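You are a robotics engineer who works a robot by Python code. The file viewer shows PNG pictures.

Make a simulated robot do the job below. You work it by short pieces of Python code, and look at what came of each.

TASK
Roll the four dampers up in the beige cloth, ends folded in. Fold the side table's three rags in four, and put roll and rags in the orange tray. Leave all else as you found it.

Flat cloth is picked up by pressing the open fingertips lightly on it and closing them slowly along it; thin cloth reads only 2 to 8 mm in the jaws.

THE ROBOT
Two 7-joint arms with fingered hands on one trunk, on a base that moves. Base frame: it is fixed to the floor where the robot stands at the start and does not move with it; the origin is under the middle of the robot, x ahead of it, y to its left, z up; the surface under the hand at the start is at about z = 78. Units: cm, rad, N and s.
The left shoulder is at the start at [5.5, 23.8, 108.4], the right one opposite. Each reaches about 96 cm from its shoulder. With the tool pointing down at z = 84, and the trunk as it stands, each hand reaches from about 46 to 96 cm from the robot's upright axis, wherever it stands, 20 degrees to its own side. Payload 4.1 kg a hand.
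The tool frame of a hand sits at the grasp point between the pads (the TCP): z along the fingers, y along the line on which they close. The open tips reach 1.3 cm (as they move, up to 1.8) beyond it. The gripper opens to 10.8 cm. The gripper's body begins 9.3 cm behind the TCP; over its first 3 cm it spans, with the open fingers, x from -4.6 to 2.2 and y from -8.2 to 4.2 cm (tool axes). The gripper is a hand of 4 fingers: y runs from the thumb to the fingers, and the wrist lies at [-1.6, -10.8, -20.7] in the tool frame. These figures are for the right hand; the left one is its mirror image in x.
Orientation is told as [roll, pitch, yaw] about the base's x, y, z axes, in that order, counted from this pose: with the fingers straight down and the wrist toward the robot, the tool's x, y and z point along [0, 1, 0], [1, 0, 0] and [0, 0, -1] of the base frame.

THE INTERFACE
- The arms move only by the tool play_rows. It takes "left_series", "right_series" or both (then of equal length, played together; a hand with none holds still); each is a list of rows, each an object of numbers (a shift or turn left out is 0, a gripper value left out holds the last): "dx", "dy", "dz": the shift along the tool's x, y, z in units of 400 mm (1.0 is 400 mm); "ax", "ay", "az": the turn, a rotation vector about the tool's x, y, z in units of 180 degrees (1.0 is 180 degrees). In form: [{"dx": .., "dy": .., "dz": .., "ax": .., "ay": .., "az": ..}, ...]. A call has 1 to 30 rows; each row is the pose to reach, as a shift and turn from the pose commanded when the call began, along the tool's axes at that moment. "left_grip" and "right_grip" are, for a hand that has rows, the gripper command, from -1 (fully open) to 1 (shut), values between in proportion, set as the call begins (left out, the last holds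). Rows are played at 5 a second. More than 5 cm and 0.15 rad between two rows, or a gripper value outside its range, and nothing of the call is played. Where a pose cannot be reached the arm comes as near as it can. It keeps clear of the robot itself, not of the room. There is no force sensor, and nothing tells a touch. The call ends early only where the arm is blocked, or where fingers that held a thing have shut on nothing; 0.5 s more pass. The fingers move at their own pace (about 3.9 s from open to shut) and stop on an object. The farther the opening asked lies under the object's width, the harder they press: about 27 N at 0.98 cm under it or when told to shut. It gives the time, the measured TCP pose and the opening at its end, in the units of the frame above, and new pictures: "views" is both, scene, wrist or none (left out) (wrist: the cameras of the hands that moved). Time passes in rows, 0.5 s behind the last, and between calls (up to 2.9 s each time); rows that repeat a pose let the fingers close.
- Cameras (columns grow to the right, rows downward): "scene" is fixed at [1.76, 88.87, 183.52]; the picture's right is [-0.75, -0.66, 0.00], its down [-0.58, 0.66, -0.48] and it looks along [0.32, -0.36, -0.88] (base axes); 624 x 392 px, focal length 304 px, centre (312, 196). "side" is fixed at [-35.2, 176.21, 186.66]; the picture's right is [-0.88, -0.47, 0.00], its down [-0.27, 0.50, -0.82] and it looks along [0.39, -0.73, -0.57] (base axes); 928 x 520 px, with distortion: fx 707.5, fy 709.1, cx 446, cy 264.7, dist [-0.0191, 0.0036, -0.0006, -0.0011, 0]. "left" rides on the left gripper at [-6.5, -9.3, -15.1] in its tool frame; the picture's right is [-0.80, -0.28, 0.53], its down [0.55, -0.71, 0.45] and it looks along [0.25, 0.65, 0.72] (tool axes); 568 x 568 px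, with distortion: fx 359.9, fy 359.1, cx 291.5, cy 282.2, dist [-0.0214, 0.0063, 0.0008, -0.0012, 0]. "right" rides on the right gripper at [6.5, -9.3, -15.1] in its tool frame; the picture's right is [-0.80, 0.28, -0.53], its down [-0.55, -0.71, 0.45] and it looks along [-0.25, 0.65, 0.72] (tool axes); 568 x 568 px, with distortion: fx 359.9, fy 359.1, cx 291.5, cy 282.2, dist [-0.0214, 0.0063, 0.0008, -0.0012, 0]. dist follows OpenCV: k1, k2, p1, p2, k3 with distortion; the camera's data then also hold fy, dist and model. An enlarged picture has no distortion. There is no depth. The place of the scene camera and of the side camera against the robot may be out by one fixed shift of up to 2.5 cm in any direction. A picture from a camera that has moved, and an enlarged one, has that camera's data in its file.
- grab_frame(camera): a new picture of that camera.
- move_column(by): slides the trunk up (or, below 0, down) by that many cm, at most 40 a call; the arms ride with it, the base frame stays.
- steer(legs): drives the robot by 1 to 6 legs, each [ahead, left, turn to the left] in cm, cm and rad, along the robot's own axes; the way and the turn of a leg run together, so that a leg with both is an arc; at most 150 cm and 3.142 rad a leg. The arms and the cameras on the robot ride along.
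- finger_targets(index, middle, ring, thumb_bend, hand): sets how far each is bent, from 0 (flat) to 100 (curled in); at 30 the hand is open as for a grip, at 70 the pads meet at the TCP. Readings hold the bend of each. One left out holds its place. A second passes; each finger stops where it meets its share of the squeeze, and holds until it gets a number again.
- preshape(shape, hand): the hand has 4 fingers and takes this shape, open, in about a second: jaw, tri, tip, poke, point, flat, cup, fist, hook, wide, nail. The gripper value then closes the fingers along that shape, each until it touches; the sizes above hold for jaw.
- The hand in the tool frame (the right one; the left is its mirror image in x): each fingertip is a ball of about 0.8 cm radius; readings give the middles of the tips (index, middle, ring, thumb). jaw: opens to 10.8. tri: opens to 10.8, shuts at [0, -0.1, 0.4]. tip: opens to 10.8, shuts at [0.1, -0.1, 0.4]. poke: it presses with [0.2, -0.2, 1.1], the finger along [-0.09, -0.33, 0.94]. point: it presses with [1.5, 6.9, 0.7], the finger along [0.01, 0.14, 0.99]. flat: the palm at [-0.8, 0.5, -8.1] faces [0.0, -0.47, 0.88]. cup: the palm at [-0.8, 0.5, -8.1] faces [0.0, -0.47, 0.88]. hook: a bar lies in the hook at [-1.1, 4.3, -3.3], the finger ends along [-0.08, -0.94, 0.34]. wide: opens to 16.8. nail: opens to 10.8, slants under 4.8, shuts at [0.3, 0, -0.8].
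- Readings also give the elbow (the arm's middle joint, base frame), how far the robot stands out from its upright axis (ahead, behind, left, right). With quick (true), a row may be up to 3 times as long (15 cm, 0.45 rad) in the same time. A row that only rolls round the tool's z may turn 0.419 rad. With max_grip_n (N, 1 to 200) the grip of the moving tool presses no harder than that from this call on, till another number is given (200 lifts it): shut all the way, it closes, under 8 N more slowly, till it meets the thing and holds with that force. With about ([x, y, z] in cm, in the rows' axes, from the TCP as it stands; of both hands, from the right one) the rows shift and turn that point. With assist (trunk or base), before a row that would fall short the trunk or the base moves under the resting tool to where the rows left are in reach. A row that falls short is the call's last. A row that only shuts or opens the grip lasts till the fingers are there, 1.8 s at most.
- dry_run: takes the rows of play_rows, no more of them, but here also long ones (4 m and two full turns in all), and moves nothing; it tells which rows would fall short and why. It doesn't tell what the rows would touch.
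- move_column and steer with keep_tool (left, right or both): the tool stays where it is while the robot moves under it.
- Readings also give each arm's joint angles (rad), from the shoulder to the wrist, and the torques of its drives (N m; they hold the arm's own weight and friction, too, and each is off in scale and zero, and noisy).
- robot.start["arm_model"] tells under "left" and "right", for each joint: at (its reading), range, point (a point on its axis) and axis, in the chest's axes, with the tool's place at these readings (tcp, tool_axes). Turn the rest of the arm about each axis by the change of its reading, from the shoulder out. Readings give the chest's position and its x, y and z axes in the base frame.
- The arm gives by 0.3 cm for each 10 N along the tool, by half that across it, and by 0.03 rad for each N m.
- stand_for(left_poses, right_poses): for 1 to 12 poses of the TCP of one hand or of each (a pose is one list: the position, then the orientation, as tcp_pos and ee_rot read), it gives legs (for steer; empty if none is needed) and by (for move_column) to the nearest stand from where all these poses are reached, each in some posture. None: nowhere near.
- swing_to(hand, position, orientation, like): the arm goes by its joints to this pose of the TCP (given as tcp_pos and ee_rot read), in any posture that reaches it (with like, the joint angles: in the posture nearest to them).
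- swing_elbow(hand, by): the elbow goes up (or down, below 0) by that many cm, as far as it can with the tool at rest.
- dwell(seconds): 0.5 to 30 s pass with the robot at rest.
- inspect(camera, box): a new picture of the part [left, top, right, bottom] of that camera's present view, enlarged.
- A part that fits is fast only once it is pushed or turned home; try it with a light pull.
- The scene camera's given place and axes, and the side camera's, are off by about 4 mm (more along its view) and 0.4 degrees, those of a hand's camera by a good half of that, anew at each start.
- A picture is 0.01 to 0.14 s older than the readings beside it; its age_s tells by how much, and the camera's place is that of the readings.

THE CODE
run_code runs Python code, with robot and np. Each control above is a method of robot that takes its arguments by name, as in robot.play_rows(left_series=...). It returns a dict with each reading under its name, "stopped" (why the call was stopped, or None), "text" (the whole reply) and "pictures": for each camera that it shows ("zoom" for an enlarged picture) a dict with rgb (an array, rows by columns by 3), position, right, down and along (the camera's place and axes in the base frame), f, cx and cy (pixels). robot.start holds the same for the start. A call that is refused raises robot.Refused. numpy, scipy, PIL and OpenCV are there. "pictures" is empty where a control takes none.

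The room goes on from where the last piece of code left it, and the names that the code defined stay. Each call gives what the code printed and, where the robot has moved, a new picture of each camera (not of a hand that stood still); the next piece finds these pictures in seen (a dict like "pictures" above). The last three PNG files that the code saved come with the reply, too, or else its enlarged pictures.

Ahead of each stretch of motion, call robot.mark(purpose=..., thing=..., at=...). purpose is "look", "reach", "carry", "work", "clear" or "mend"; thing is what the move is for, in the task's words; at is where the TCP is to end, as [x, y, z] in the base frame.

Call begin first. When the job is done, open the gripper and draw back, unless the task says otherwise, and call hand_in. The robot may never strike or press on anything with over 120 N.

Request:
begin()

```text
The code runs in /workdir/runs/start0.
t: 0.0
left_tcp_pos: [18.83, 63.71, 88.46]
left_ee_rot: [0.0, 0.0, -0.002]
left_width: 10.75
left_shape: jaw
left_bend: [30.0, 30.0, 30.0, 30.0]
left_fingertips: [[-0.96, 6.07, 0.39], [0.98, 6.1, 0.38], [2.77, 6.15, -0.02], [0.72, -6.09, 0.23]]
left_joint angles: [-0.744, 0.75, 1.29, 2.302, 1.546, -1.593, -0.183]
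left_joint torques: [-5.76, 11.79, 5.28, 2.48, -0.72, 0.88, 0.0]
left_elbow: [-16.3, 49.7, 90.2]
right_tcp_pos: [53.29, 9.84, 101.72]
right_ee_rot: [-0.003, -0.002, 0.005]
right_width: 10.8
right_shape: jaw
right_bend: [30.0, 30.0, 30.0, 30.0]
right_fingertips: [[0.89, 6.15, 0.37], [-1.05, 6.21, 0.4], [-2.83, 6.16, 0.0], [-0.7, -6.05, 0.16]]
right_joint angles: [1.82, 0.515, -1.168, 1.709, -1.908, 1.674, -1.607]
right_joint torques: [22.05, 8.85, 11.36, -1.06, 0.03, -0.16, -0.23]
right_elbow: [45.6, -25.1, 122.1]
trunk travel left (down, up): [-58.5, 35.5]
robot x, y, heading: [0.4, -0.01, -0.003]
stands out: [62.0, 29.0, 70.0, 32.0]
chest position: [0.21, 0.24, 107.79]
chest axes: [[1.0, 0.0, -0.002], [0.0, 1.0, -0.0022], [0.002, 0.0022, 1.0]]
at 0 s; pictures: scene, right, left, side
```

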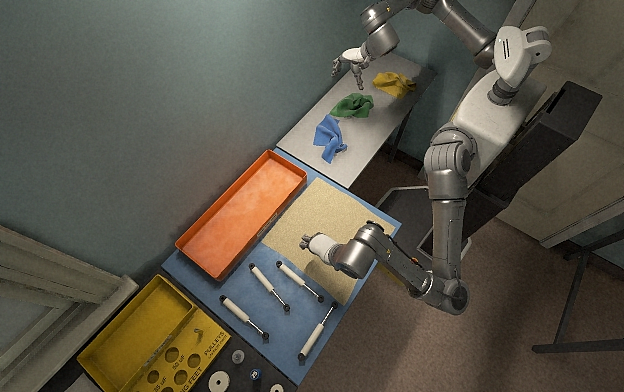

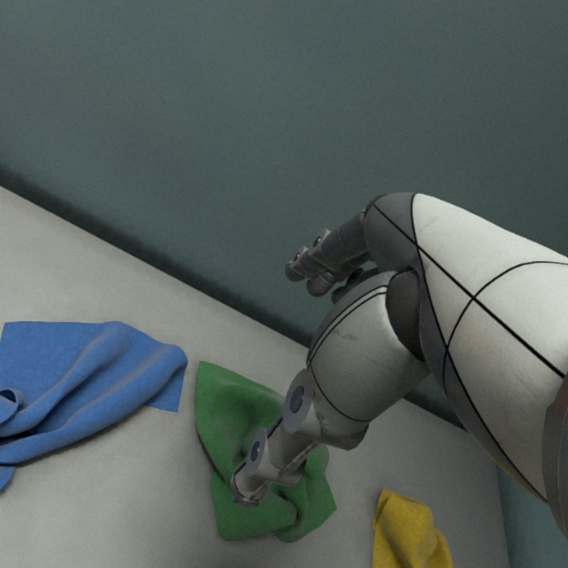

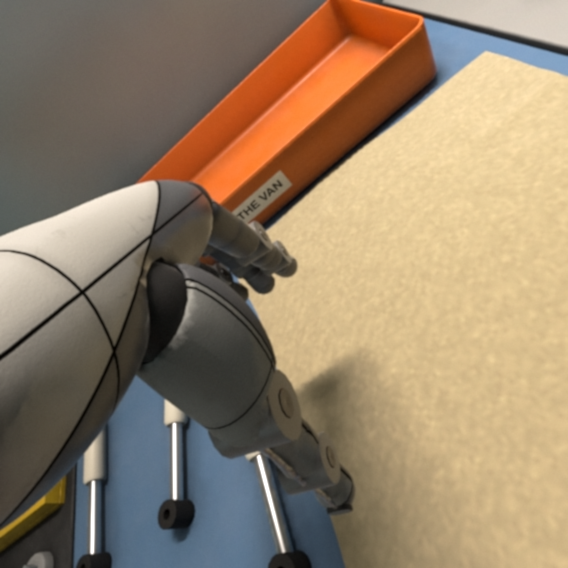

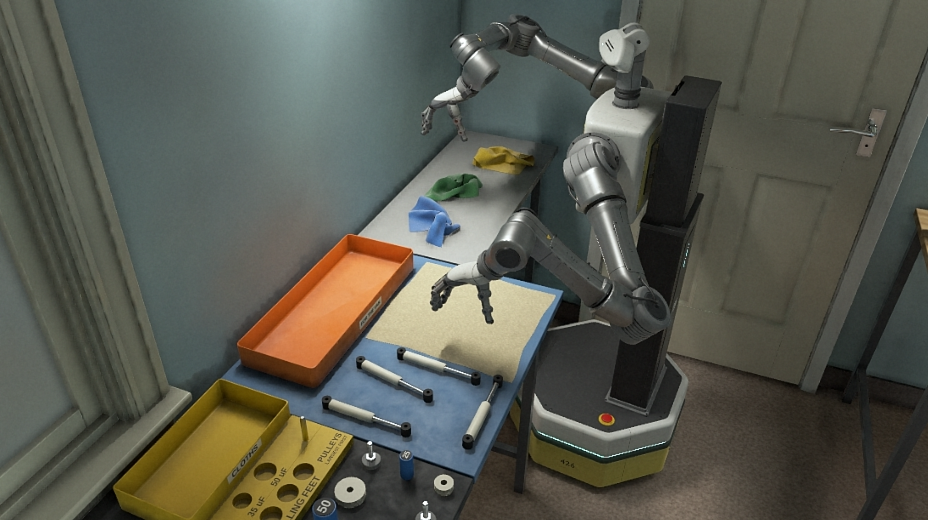

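```python
import numpy as np, cv2, json
from PIL import Image
print(robot.start.keys())
for k,v in robot.start['pictures'].items():
    print(k,{a:(b if a!='rgb' else b.shape) for a,b in v.items()})
print(robot.start['arm_model'])
r=robot.inspect(camera='side',box=[220,220,580,500])
print({a:(b if a!='rgb' else b.shape) for a,b in r['pictures']['zoom'].items()})
r=robot.inspect(camera='side',box=[370,110,570,270])
r=robot.inspect(camera='scene',box=[150,130,420,392])
```

```text
dict_keys(['stopped', 'text', 't', 'left_tcp_pos', 'left_ee_rot', 'left_width', 'left_shape', 'left_bend', 'left_fingertips', 'left_joint angles', 'left_joint torques', 'left_elbow', 'right_tcp_pos', 'right_ee_rot', 'right_width', 'right_shape', 'right_bend', 'right_fingertips', 'right_joint angles', 'right_joint torques', 'right_elbow', 'trunk travel left (down, up)', 'robot x, y, heading', 'stands out', 'chest position', 'chest axes', 'pictures', 'arm_model'])
scene {'position': array([  1.76,  88.87, 183.52]), 'right': array([-0.751 , -0.6603,  0.    ]), 'down': array([-0.5799,  0.6596, -0.4781]), 'along': array([ 0.3157, -0.359 , -0.8783]), 'f': 303.7, 'cx': 312.0, 'cy': 196.0, 'age_s': 0.056, 'rgb': (392, 624, 3)}
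right {'position': array([ 43.84,  16.24, 116.68]), 'right': array([ 0.2862, -0.7954,  0.5343]), 'down': array([-0.7021, -0.5536, -0.448 ]), 'along': array([ 0.6522, -0.2469, -0.7168]), 'f': 359.9, 'cx': 291.5, 'cy': 282.2, 'fy': 359.1, 'dist': array([-0.0214,  0.0063,  0.0008, -0.0012,  0.    ]), 'model': 'radial', 'age_s': 0.052, 'rgb': (568, 568, 3)}
left {'position': array([  9.55,  57.1 , 103.6 ]), 'right': array([-0.2841, -0.797 , -0.533 ]), 'down': array([-0.7052,  0.5503, -0.4471]), 'along': array([ 0.6496,  0.2488, -0.7184]), 'f': 359.9, 'cx': 291.5, 'cy': 282.2, 'fy': 359.1, 'dist': array([-0.0214,  0.0063,  0.0008, -0.0012,  0.    ]), 'model': 'radial', 'age_s': 0.046, 'rgb': (568, 568, 3)}
side {'position': array([-35.2 , 176.21, 186.66]), 'right': array([-0.881 , -0.4731,  0.    ]), 'down': array([-0.2675,  0.4981, -0.8248]), 'along': array([ 0.3902, -0.7267, -0.5654]), 'f': 707.5, 'cx': 446.0, 'cy': 264.7, 'fy': 709.1, 'dist': array([-0.0191,  0.0036, -0.0006, -0.0011,  0.    ]), 'model': 'radial', 'age_s': 0.047, 'rgb': (520, 928, 3)}
{'left': {'at': [-0.74386, 0.74979, 1.29015, 2.30279, 1.54549, -1.59436, -0.18309], 'range': [[-1.15192, 2.96706], [-0.40143, 2.56563], [-2.56563, 2.56563], [0.03491, 2.51327], [-2.86234, 2.86234], [-2.00713, 2.00713], [-3.00197, 3.00197]], 'point': [[6.79, 16.33, 0.08], [5.31, 23.52, 0.64], [-1.68, 30.55, -5.15], [-16.46, 49.45, -17.5], [-8.75, 54.44, -11.4], [7.56, 64.87, 1.7], [10.89, 64.88, -2.67]], 'axis': [[0.0006, -0.9547, -0.2976], [0.7372, 0.2015, -0.6449], [0.6087, -0.6124, 0.5044], [0.6271, -0.0181, -0.7787], [-0.7684, -0.1786, -0.6146], [0.1438, -0.9839, 0.1062], [-0.6054, -0.0025, 0.7959]], 'slides': [False, False, False, False, False, False, False], 'tcp': [18.48, 63.32, -18.95], 'tool_axes': [[0.0012, 1.0, 0.0041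], [1.0, -0.0012, 0.0045], [0.0045, 0.0041, -1.0]]}, 'right': {'at': [1.82038, 0.51487, -1.1671, 1.70938, -1.90695, 1.67325, -1.60658], 'range': [[-1.15192, 2.96706], [-0.40143, 2.56563], [-2.56563, 2.56563], [0.03491, 2.51327], [-2.86234, 2.86234], [-2.00713, 2.00713], [-3.00197, 3.00197]], 'point': [[6.79, -16.8, 0.01], [8.89, -23.37, 2.59], [19.76, -24.9, 5.98], [45.41, -25.35, 14.35], [47.99, -14.84, 16.44], [41.94, 7.68, 14.84], [45.28, 7.7, 10.46]], 'axis': [[-0.0006, -0.956, 0.2934], [0.2489, -0.2843, -0.9259], [0.9461, -0.133, 0.2952], [-0.3102, -0.1115, 0.9441], [-0.0389, 0.9938, 0.1045], [-0.7944, 0.0327, -0.6065], [0.6069, 0.0044, -0.7947]], 'slides': [False, False, False, False, False, False, False], 'tcp': [52.89, 9.39, -5.79], 'tool_axes': [[-0.0051, 1.0, 0.0017], [1.0, 0.0051, 0.0064], [0.0064, 0.0017, -1.0]]}}
{'position': array([-35.2 , 176.21, 186.66]), 'right': array([-0.881 , -0.4731,  0.    ]), 'down': array([-0.2675,  0.4981, -0.8248]), 'along': array([ 0.3902, -0.7267, -0.5654]), 'f': 1308.1, 'cx': 548.9, 'cy': 82.5, 'age_s': 0.047, 'rgb': (518, 928, 3)}
at 0 s; pictures: 002_zoom.png, 003_zoom.png, 004_zoom.png
```

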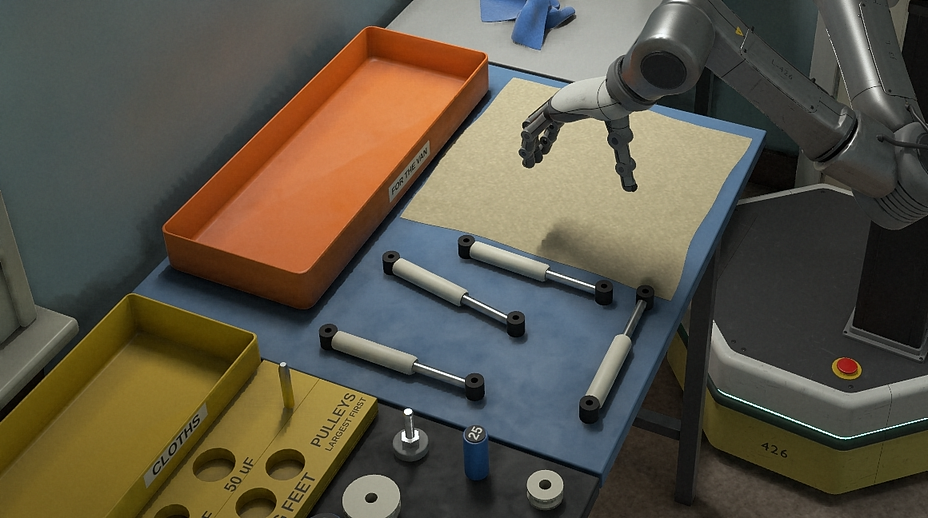

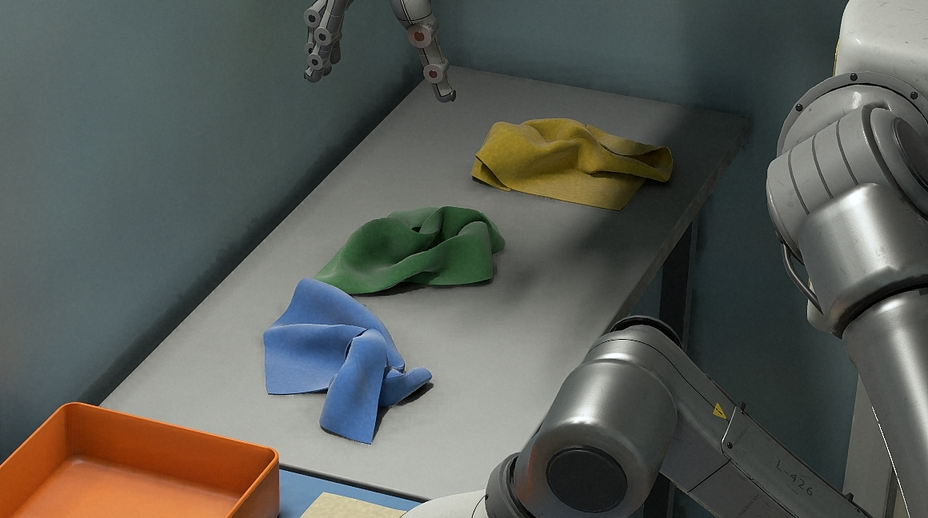

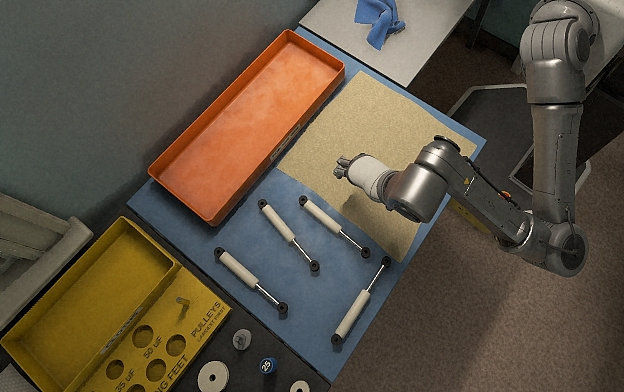

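```python
from scipy.spatial.transform import Rotation as Rot
from PIL import ImageDraw
def project(cam,P):
    P=np.asarray(P,float); d=P-cam['position']
    z=d@cam['along']; x=d@cam['right']/z; y=d@cam['down']/z
    if 'dist' in cam and cam['dist'] is not None:
        k1,k2,p1,p2,k3=cam['dist']; r2=x*x+y*y
        rad=1+k1*r2+k2*r2**2+k3*r2**3
        x,y=x*rad+2*p1*x*y+p2*(r2+2*x*x), y*rad+p1*(r2+2*y*y)+2*p2*x*y
    return np.stack([cam['f']*x+cam['cx'],cam.get('fy',cam['f'])*y+cam['cy']],-1), z
def ray(cam,u,v):
    x=(u-cam['cx'])/cam['f']; y=(v-cam['cy'])/cam.get('fy',cam['f'])
    if 'dist' in cam and cam['dist'] is not None:
        K=np.array([[cam['f'],0,cam['cx']],[0,cam.get('fy',cam['f']),cam['cy']],[0,0,1]])
        x,y=cv2.undistortPoints(np.array([[[u,v]]],float),K,np.array(cam['dist']))[0,0]
    d=cam['along']+x*cam['right']+y*cam['down']
    return d/np.linalg.norm(d)
def onz(cam,u,v,z):
    d=ray(cam,u,v); t=(z-cam['position'][2])/d[2]; return cam['position']+t*d
def tri(obs):
    A=np.zeros((3,3));b=np.zeros(3)
    for cam,u,v in obs:
        d=ray(cam,u,v);M=np.eye(3)-np.outer(d,d);A+=M;b+=M@cam['position']
    p=np.linalg.solve(A,b)
    res=[np.linalg.norm(np.cross(p-c['position'],ray(c,u,v))) for c,u,v in obs]
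    return p,np.round(res,2)
def ortho(cam,x0,x1,y0,y1,z,s=10,grid=5,name=None):
    # picture up = +x, picture left = +y
    H=int((x1-x0)*s);W=int((y1-y0)*s)
    X=x1-(np.arange(H)+.5)/s;Y=y1-(np.arange(W)+.5)/s
    P=np.stack([np.repeat(X[:,None],W,1),np.repeat(Y[None],H,0),np.full((H,W),z)],-1)
    uv,zz=project(cam,P); uv[zz<=1]=-10
    im=cv2.remap(cam['rgb'],uv[...,0].astype('f4'),uv[...,1].astype('f4'),cv2.INTER_CUBIC)
    im=Image.fromarray(im)
    if grid:
        d=ImageDraw.Draw(im,'RGBA')
        for x in np.arange(np.ceil(x0/grid)*grid,x1,grid):
            r=(x1-x)*s; d.line([(0,r),(W,r)],fill=(255,255,255,55)); d.text((2,r-11),f'{x:.0f}',fill=(255,255,0,255))
        for y in np.arange(np.ceil(y0/grid)*grid,y1,grid):
            c=(y1-y)*s; d.line([(c,0),(c,H)],fill=(255,255,255,55)); d.text((c+2,2),f'{y:.0f}',fill=(255,255,0,255))
    if name: im.save(name)
    return im
S0=robot.start['pictures']
ortho(S0['scene'],-15,85,-30,120,78,7,10,'o1.png')
ortho(S0['side'],-15,85,-30,120,78,7,10,'o2.png')
```

```text
at 0 s; pictures: o1.png, o2.png
```

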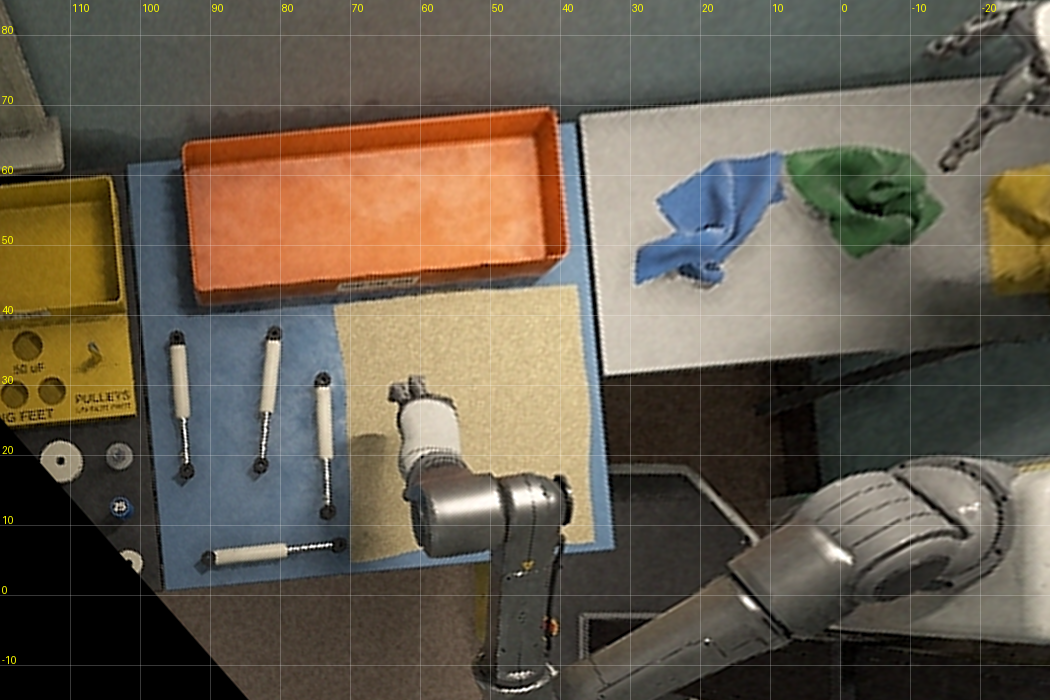

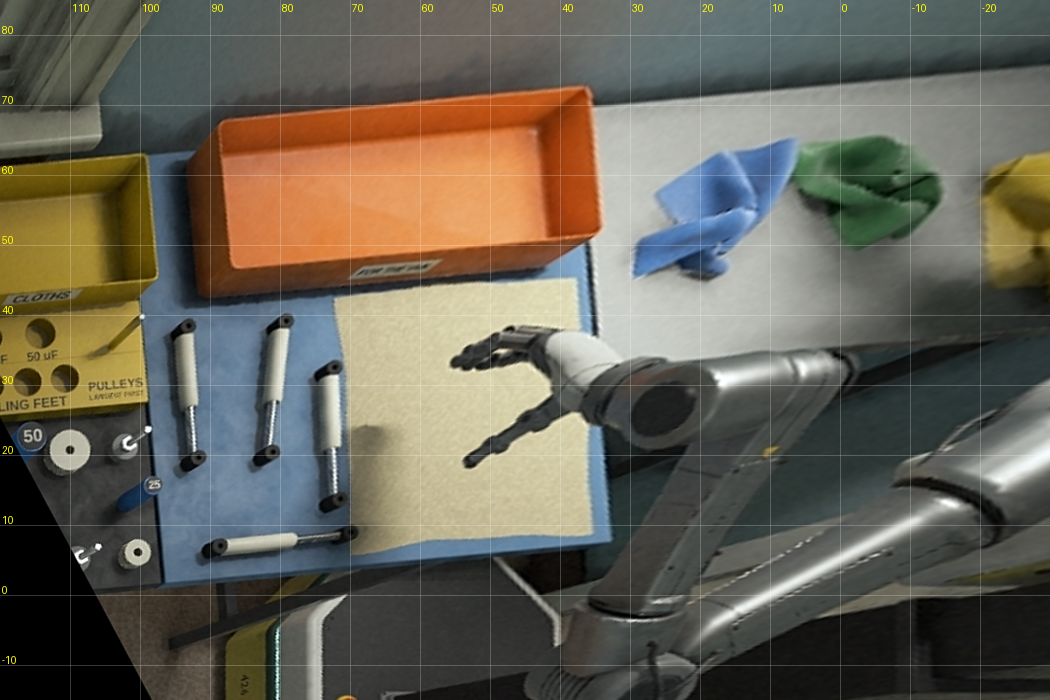

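```python
def zoom(cam,box):
    return robot.inspect(camera=cam,box=[int(b) for b in box])['pictures']['zoom']
zs=zoom('scene',[270,50,440,180])
zd=zoom('side',[395,135,550,255])
zb=zoom('side',[440,240,760,520])
Image.fromarray(zs['rgb']).resize((1248,784),Image.LANCZOS).save('a.png')
Image.fromarray(zd['rgb']).save('b.png')
Image.fromarray(zb['rgb']).save('c.png')
```

```text
at 0 s; pictures: a.png, b.png, c.png
```

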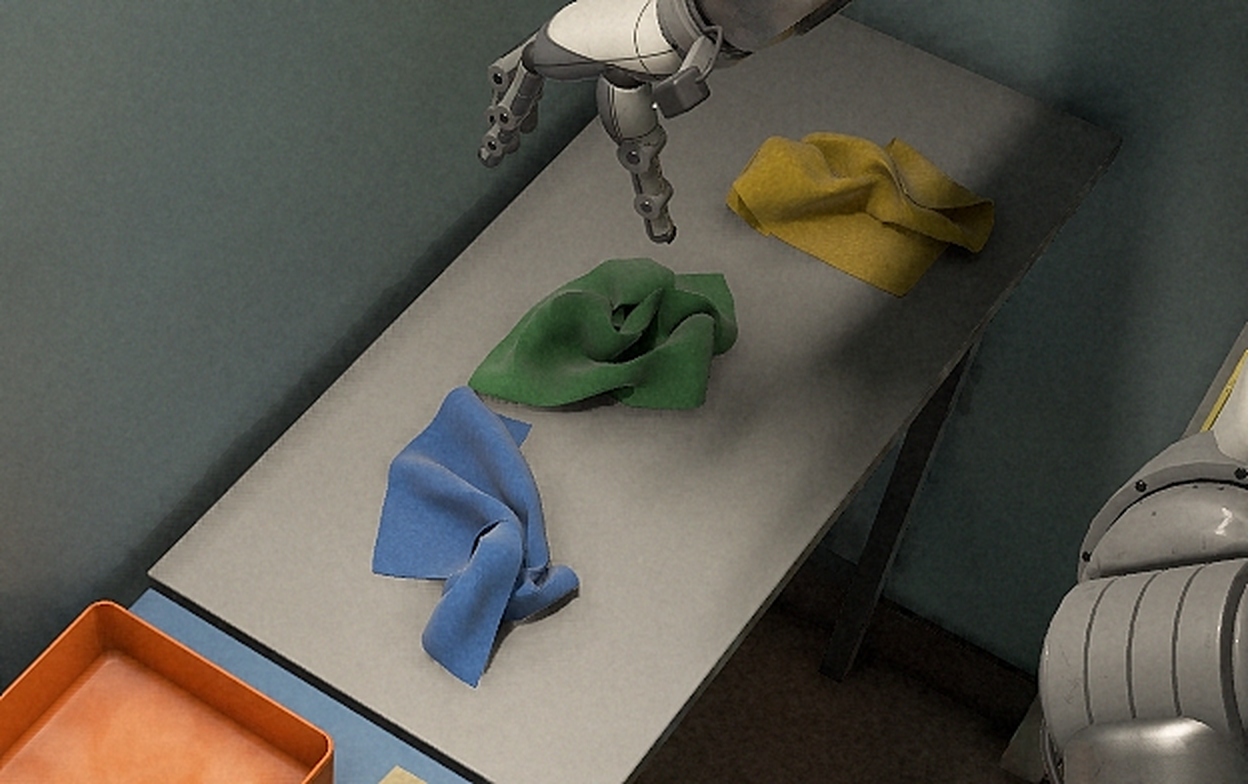

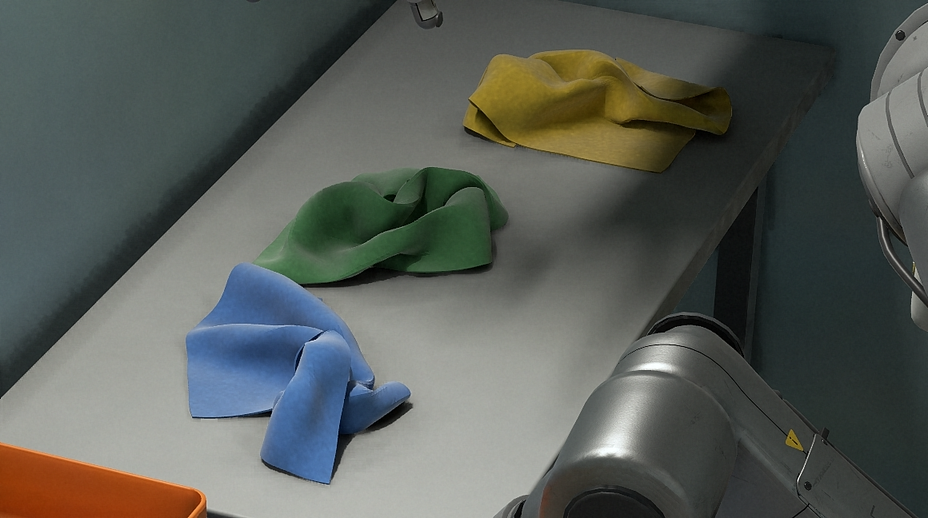

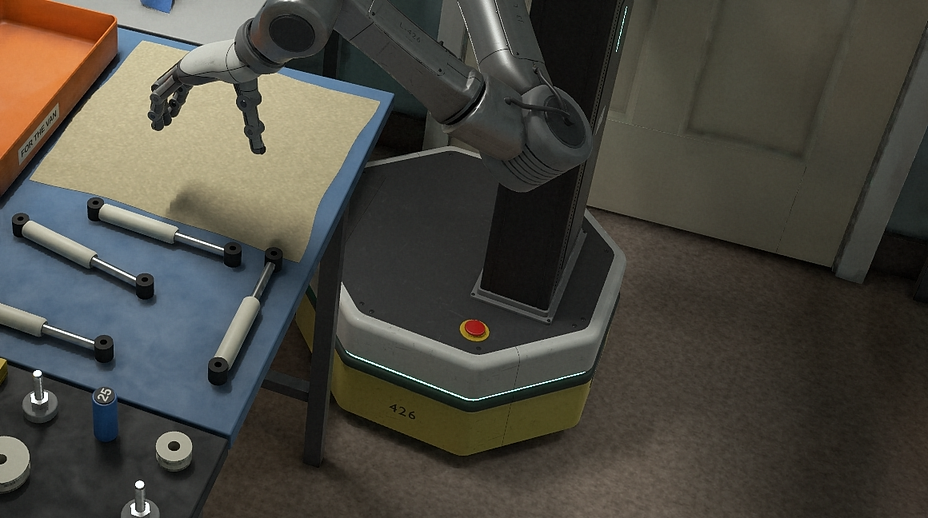

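```python
ortho(S0['side'],-130,90,-90,170,0,4,20,'a.png')
ortho(S0['scene'],-130,90,-90,170,0,4,20,'b.png')
im=Image.fromarray(S0['scene']['rgb']).resize((1248,784),Image.LANCZOS); 
Image.fromarray((255*(np.array(im)/255.)**0.6).astype('u1')).save('c.png')
```

```text
at 0 s; pictures: a.png, b.png, c.png
```

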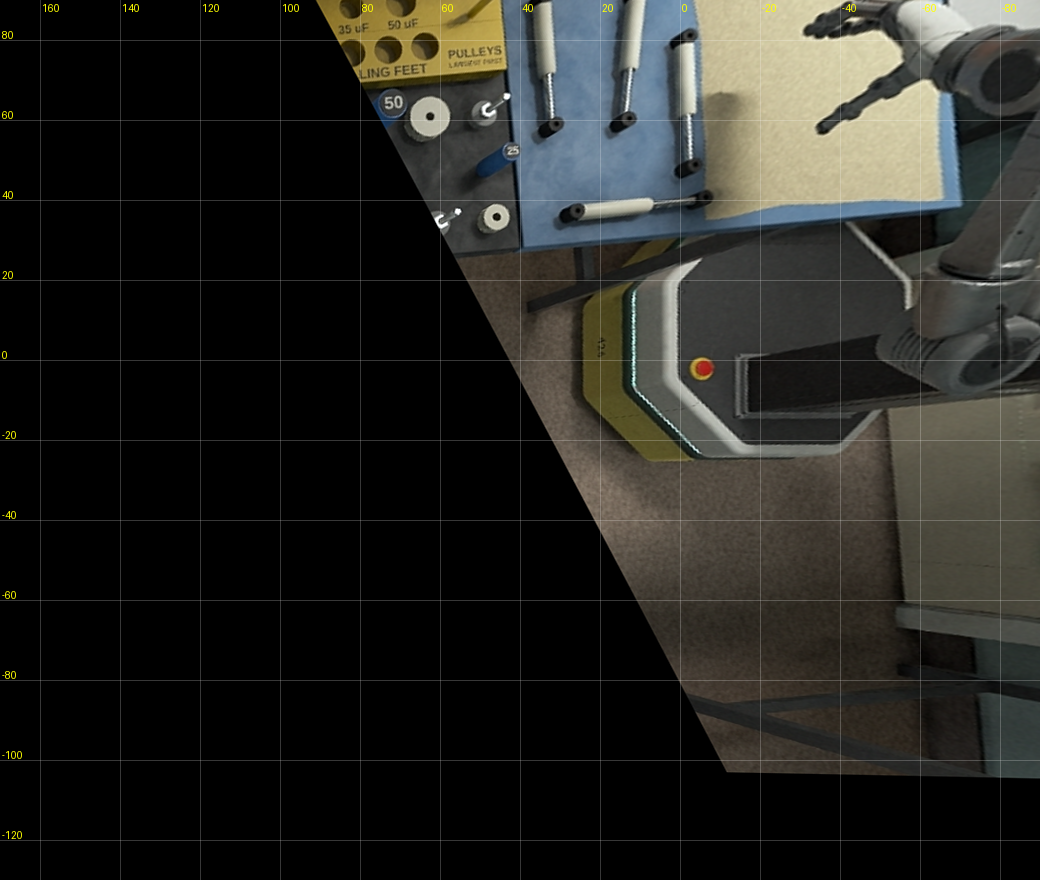

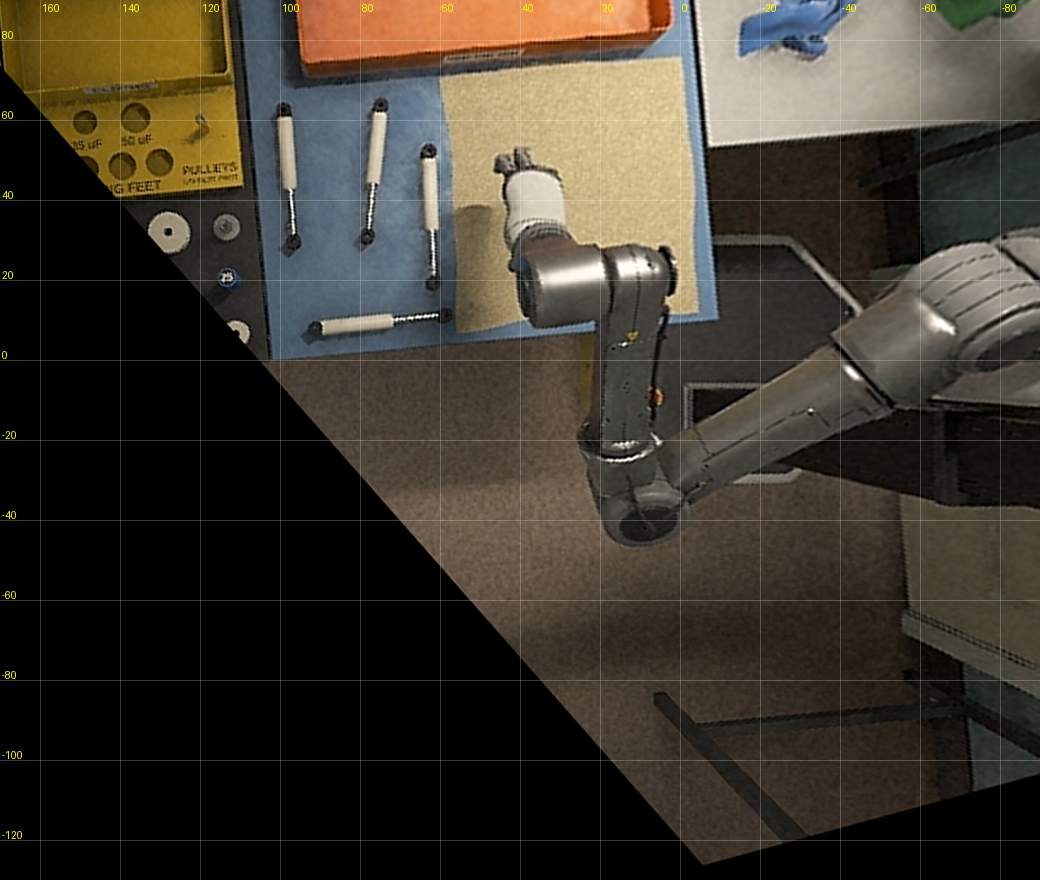

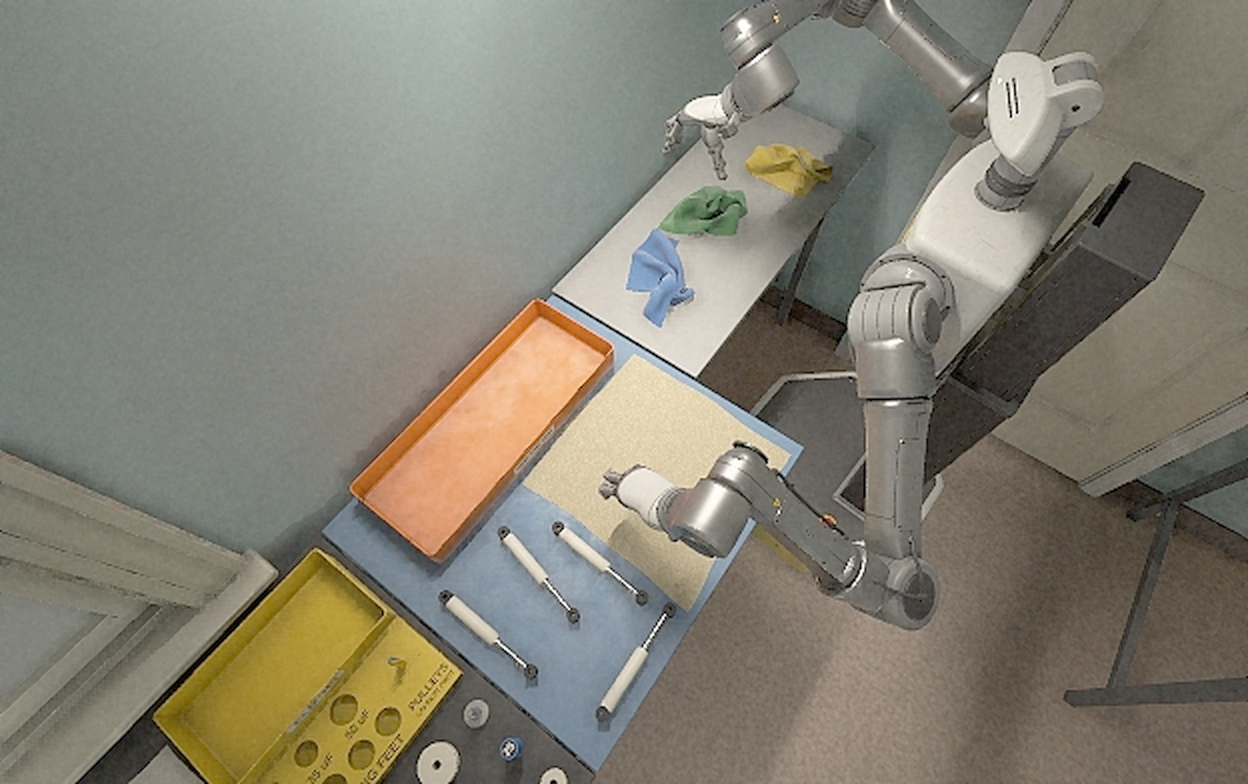

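```python
Z={}
Z['sc_d']=zoom('scene',[210,250,345,370])
Z['sd_d']=zoom('side',[315,335,515,460])
Z['l_d']=zoom('left',[50,300,330,568])
for k,n in zip(['sc_d','sd_d','l_d'],'abc'):
    Image.fromarray(Z[k]['rgb']).save(n+'.png'); print(k,Z[k]['rgb'].shape,Z[k]['f'])
```

```text
sc_d (392, 624, 3) 992.0
sd_d (518, 928, 3) 2929.9
l_d (568, 568, 3) 721.5
at 0 s; pictures: a.png, b.png, c.png
```

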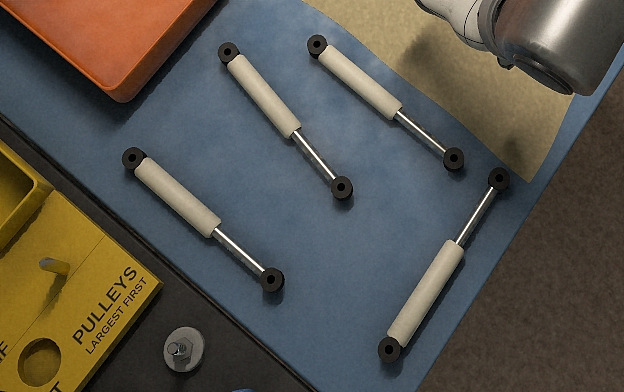

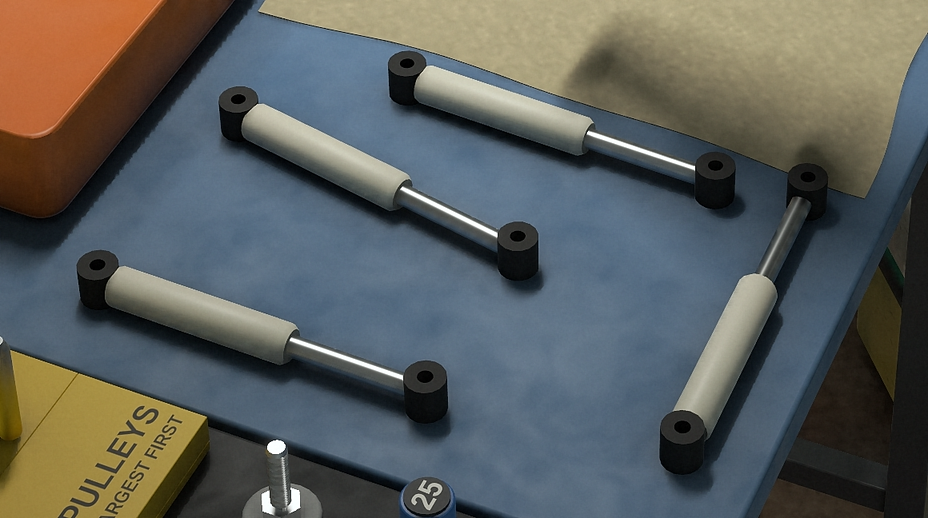

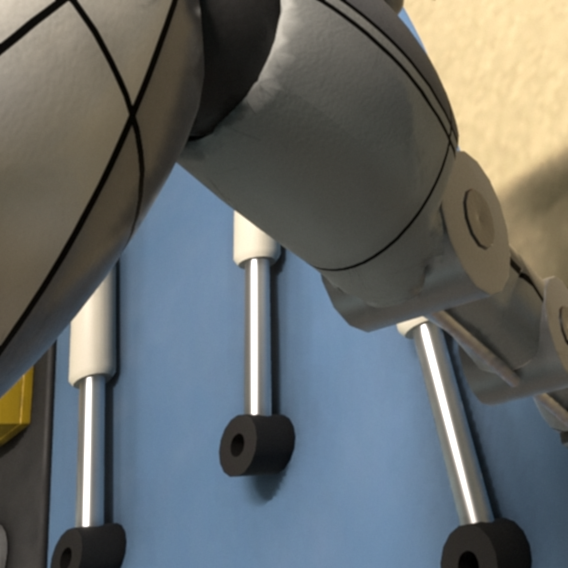

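```python
Z['sc_c']=zoom('scene',[255,130,415,240])
Z['sd_c']=zoom('side',[375,235,575,345])
Z['l_c']=zoom('left',[368,0,568,200])
for k,n in zip(['sc_c','sd_c','l_c'],'abc'):
    Image.fromarray(Z[k]['rgb']).save(n+'.png'); print(k,Z[k]['rgb'].shape,Z[k]['f'])
eyes={ # scene, side
 'A_body':((316,44),(406.5,63)),'A_rod':((454,158),(714.5,165)),
 'B_body':((227.5,51),(238,98.5)),'B_rod':((342,187.5),(517.5,236)),
 'C_body':((131.5,157),(97.5,264.5)),'C_rod':((272.5,279.5),(425.5,376)),
 'D_body':((389,349.5),(682.5,426.5)),'D_rod':((499,178),(807.5,176.5))}
for k,(a,b) in eyes.items():
    print(k,*tri([(Z['sc_d'],*a),(Z['sd_d'],*b)]))
print(onz(Z['l_d'],237,445,80.3),onz(Z['l_d'],66,560,80.3),onz(Z['l_d'],467,562,80.3))
```

```text
sc_c (392, 624, 3) 1082.1
sd_c (518, 928, 3) 3279.8
l_c (568, 568, 3) 990.6
A_body [30.42188614 74.3687902  80.38339815] [0.49 0.49]
A_rod [11.99373804 73.61641036 80.49828811] [0.56 0.56]
B_body [36.94722933 81.04868171 80.2806362 ] [0.5 0.5]
B_rod [18.48664653 83.0290858  80.4671631 ] [0.57 0.57]
C_body [36.22588283 94.78500259 80.36687441] [0.44 0.44]
C_rod [17.72733388 93.36498916 80.47961625] [0.58 0.58]
D_body [ 5.44861516 90.39163795 80.58444694] [0.52 0.52]
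D_rod [ 7.37894053 72.12048234 80.53017431] [0.53 0.53]
[17.76400028 82.17888644 80.3       ] [16.98540235 92.37109227 80.3       ] [11.4128358 72.8669339 80.3      ]
at 0 s; pictures: a.png, b.png, c.png
```

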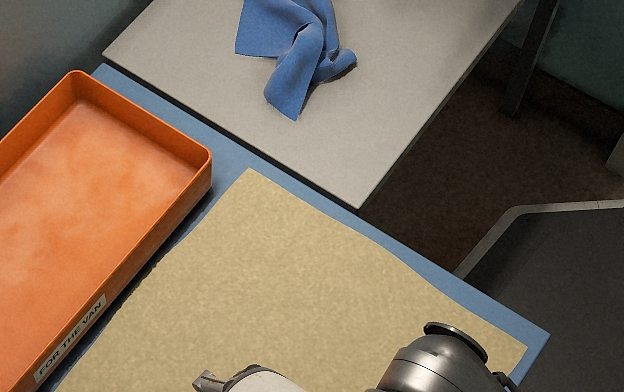

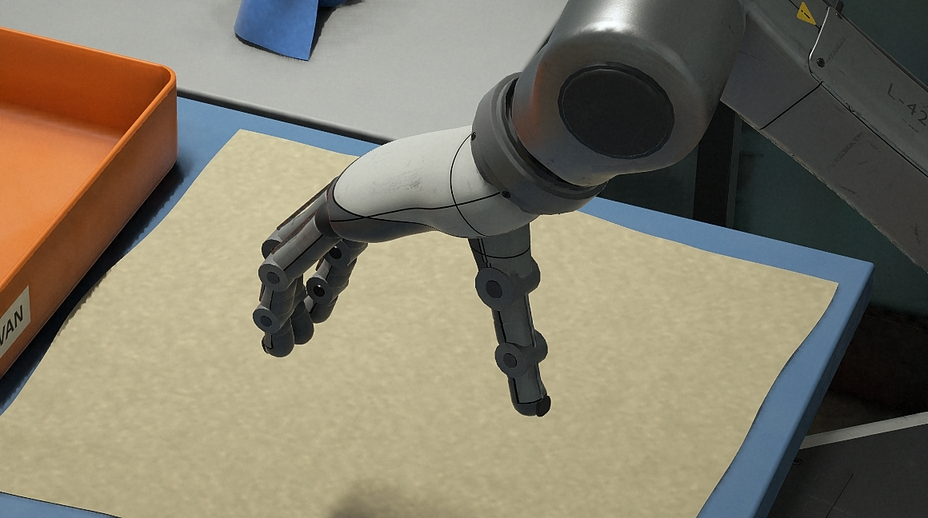

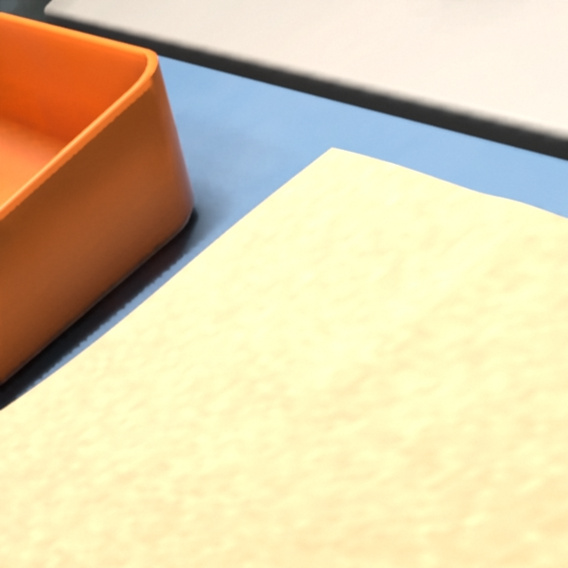

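```python
Z['sc_r']=zoom('scene',[305,45,425,170])
Z['sd_r']=zoom('side',[395,95,545,255])
Z['r_r']=zoom('right',[0,230,400,568])
for k,n in zip(['sc_r','sd_r','r_r'],'abc'):
    im=Image.fromarray(Z[k]['rgb'])
    if k=='sc_r': im=im.resize((1248,784),Image.LANCZOS)
    im.save(n+'.png'); print(k,Z[k]['rgb'].shape,Z[k]['f'])
```

```text
sc_r (392, 624, 3) 952.3
sd_r (518, 928, 3) 2295.3
r_r (568, 568, 3) 504.5
at 0 s; pictures: a.png, b.png, c.png
```

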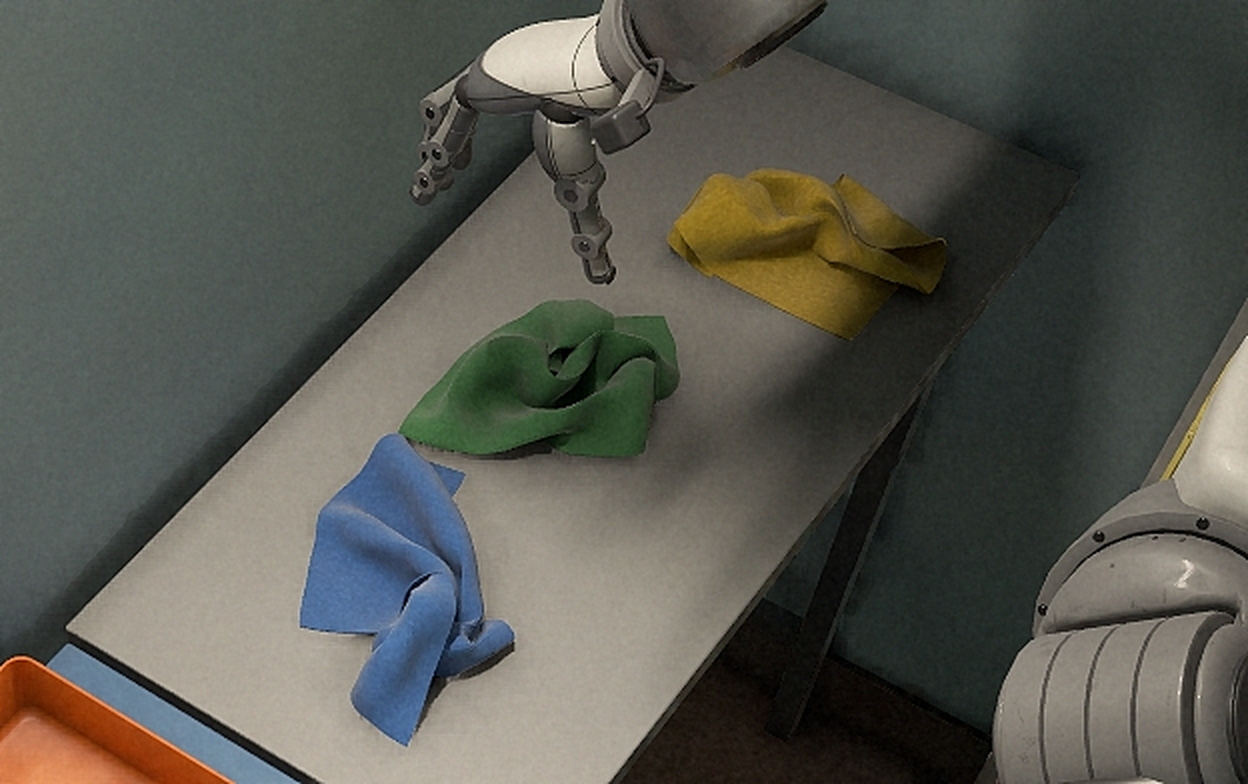

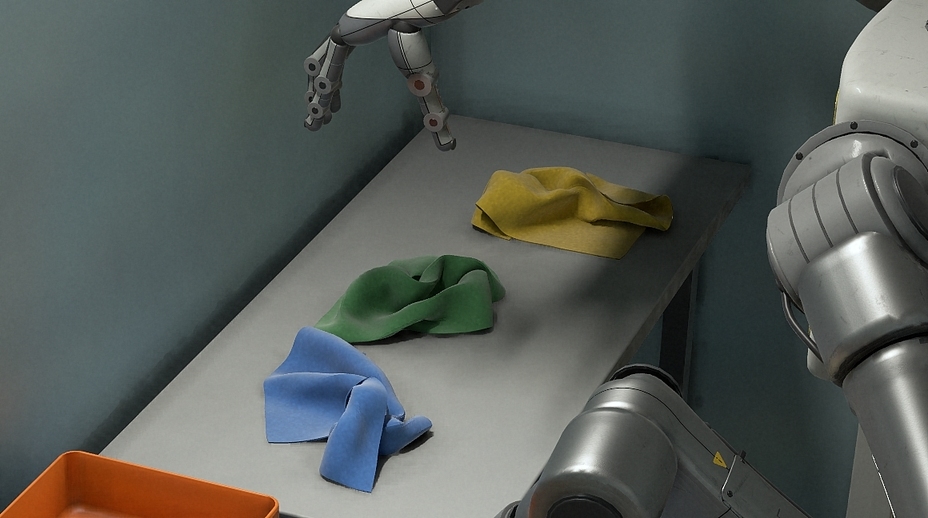

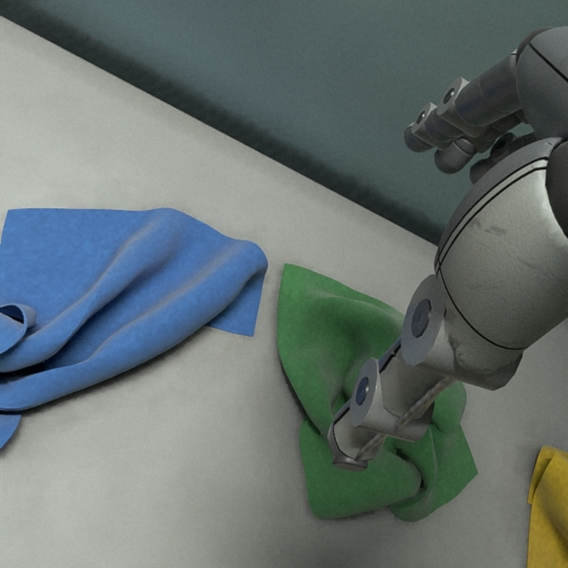

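```python
from scipy.optimize import least_squares
R0=np.array([[0,1,0],[1,0,0],[0,0,-1.]]).T
def Rof(rpy): return Rot.from_euler('xyz',rpy).as_matrix()@R0
def rpyof(R): return Rot.from_matrix(R@R0.T).as_euler('xyz')
st=robot.start
def tipw(st,h,i): return np.array(st[h+'_tcp_pos'])+Rof(st[h+'_ee_rot'])@np.array(st[h+'_fingertips'][i])
OBS=[] # (point,camname,cam,u,v,sigma)
for k,(a,b) in eyes.items():
    OBS+= [(k,'scene',Z['sc_d'],*a,.7),(k,'side',Z['sd_d'],*b,1)]
OBS+=[('B_rod','left',Z['l_d'],237,445,1.5),('C_rod','left',Z['l_d'],66,561,2),('A_rod','left',Z['l_d'],467,563,2)]
OBS+=[('cFR','scene',Z['sc_c'],248.5,167.5,.7),('cFR','side',Z['sd_c'],240,129.5,1),('cFR','left',Z['l_c'],332,148,1.5)]
OBS+=[('cNR','scene',Z['sc_c'],528,347,.7),('cNR','side',Z['sd_c'],838,283,1)]
OBS+=[('cNL','scene',Z['sc_d'],529,182,.7),('cNL','side',Z['sd_d'],865.5,197.5,1)]
OBS+=[('tNR','scene',Z['sc_c'],550,334.5,1),('tNR','side',Z['sd_c'],874,263,1.5)]
OBS+=[('b1','scene',Z['sc_r'],300/2,626/2,.7),('b1','side',Z['sd_r'],266.5,442,1),('b1','right',Z['r_r'],7.5,209.5,1)]
OBS+=[('b2','scene',Z['sc_r'],464.5/2,473/2,.7),('b2','right',Z['r_r'],254,336,1)]
OBS+=[('b3','scene',Z['sc_r'],407/2,745/2,.7),('b3','side',Z['sd_r'],370.5,492,1)]
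OBS+=[('g1','scene',Z['sc_r'],399/2,431/2,1),('g1','right',Z['r_r'],285,263.5,1)]
OBS+=[('g2','scene',Z['sc_r'],664/2,316/2,.7),('g2','right',Z['r_r'],479,473,1)]
OBS+=[('y1','scene',Z['sc_r'],852/2,339/2,.7),('y1','side',Z['sd_r'],622,258,1)]
OBS+=[('LT','side',Z['sd_c'],529,400,3),('RT','side',Z['sd_r'],444,141,3),('RT','scene',Z['sc_r'],599/2,270/2,2),('RI','side',Z['sd_r'],313,122,3),('RI','scene',Z['sc_r'],424/2,191/2,2)]
known={'LT':tipw(st,'left',3),'RT':tipw(st,'right',3),'RI':tipw(st,'right',0)}
def adj(cam,p):
    c=dict(cam);R=Rot.from_rotvec(p[3:]).as_matrix()
    c['position']=cam['position']+p[:3]
    for k in('right','down','along'): c[k]=R@cam[k]
    return c
def bundle(OBS,known,flat,cams=('scene','side','left','right')):
    names=sorted({o[0] for o in OBS}-set(known))
    P0=[tri([(o[2],o[3],o[4]) for o in OBS if o[0]==n])[0] for n in names]
    nc=len(cams)*6
    def f(x):
        cp={c:x[6*i:6*i+6] for i,c in enumerate(cams)}
        P={n:x[nc+3*i:nc+3*i+3] for i,n in enumerate(names)};P.update(known)
        r=[]
        for n,cn,cam,u,v,s in OBS:
            r+=list((project(adj(cam,cp[cn]),P[n])[0]-[u,v])/s)
        for c in cams:
            fx=c in('scene','side')
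            r+=list(cp[c][:3]/(1.5 if fx else .2))+list(cp[c][3:]/(.006 if fx else .003))
        r+=list((cp['scene'][:3]-cp['side'][:3])/.6)
        for grp,s in flat:
            zz=np.array([P[n][2] for n in grp]); r+=list((zz-zz.mean())/s)
        return np.array(r)
    x0=np.r_[np.zeros(nc),np.ravel(P0)]
    s=least_squares(f,x0,x_scale='jac')
    cp={c:s.x[6*i:6*i+6] for i,c in enumerate(cams)}
    P={n:s.x[nc+3*i:nc+3*i+3] for i,n in enumerate(names)}
    return cp,P,s
cp,PP,s=bundle(OBS,known,[(list(eyes),.03),(['cFR','cNR','cNL'],.05),(['b1','b2','g2','y1'],.15)])
np.set_printoptions(precision=2,suppress=True,linewidth=150)
for c in cp: print(c,cp[c][:3],np.degrees(cp[c][3:]))
for n in PP: print(n,PP[n])
for o,r in zip(OBS,s.fun[:2*len(OBS)].reshape(-1,2)): 
    if abs(r).max()>1.2: print(o[0],o[1],r)
print(s.cost)
```

```text
scene [ 0.04 -0.67 -1.44] [0.15 0.06 0.1 ]
side [-0.45 -1.39 -1.35] [-0.06  0.14 -0.02]
left [ 0.04  0.21 -0.24] [0.09 0.07 0.03]
right [ 0.1  -0.08  0.25] [-0.04 -0.08 -0.22]
A_body [29.55 73.97 80.03]
A_rod [11.38 73.17 80.02]
B_body [35.96 80.63 80.02]
B_rod [17.79 82.51 80.02]
C_body [35.27 94.18 80.02]
C_rod [17.02 92.75 80.03]
D_body [ 4.87 89.75 80.03]
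D_rod [ 6.78 71.67 80.02]
b1 [55.27 26.92 77.93]
b2 [55.41  8.79 77.93]
b3 [43.45 29.6  77.9 ]
cFR [43.32 38.03 77.89]
cNL [ 4.35 69.6  77.9 ]
cNR [ 7.29 35.47 77.9 ]
g1 [61.07  9.42 78.74]
g2 [ 54.07 -13.35  77.89]
tNR [ 6.3  32.69 77.79]
y1 [ 41.85 -20.8   77.93]
C_rod side [1.21 0.39]
b1 side [1.35 0.59]
g2 scene [-1.24 -0.27]
15.59008134608187
at 0 s; pictures: none, as the robot has not moved
```

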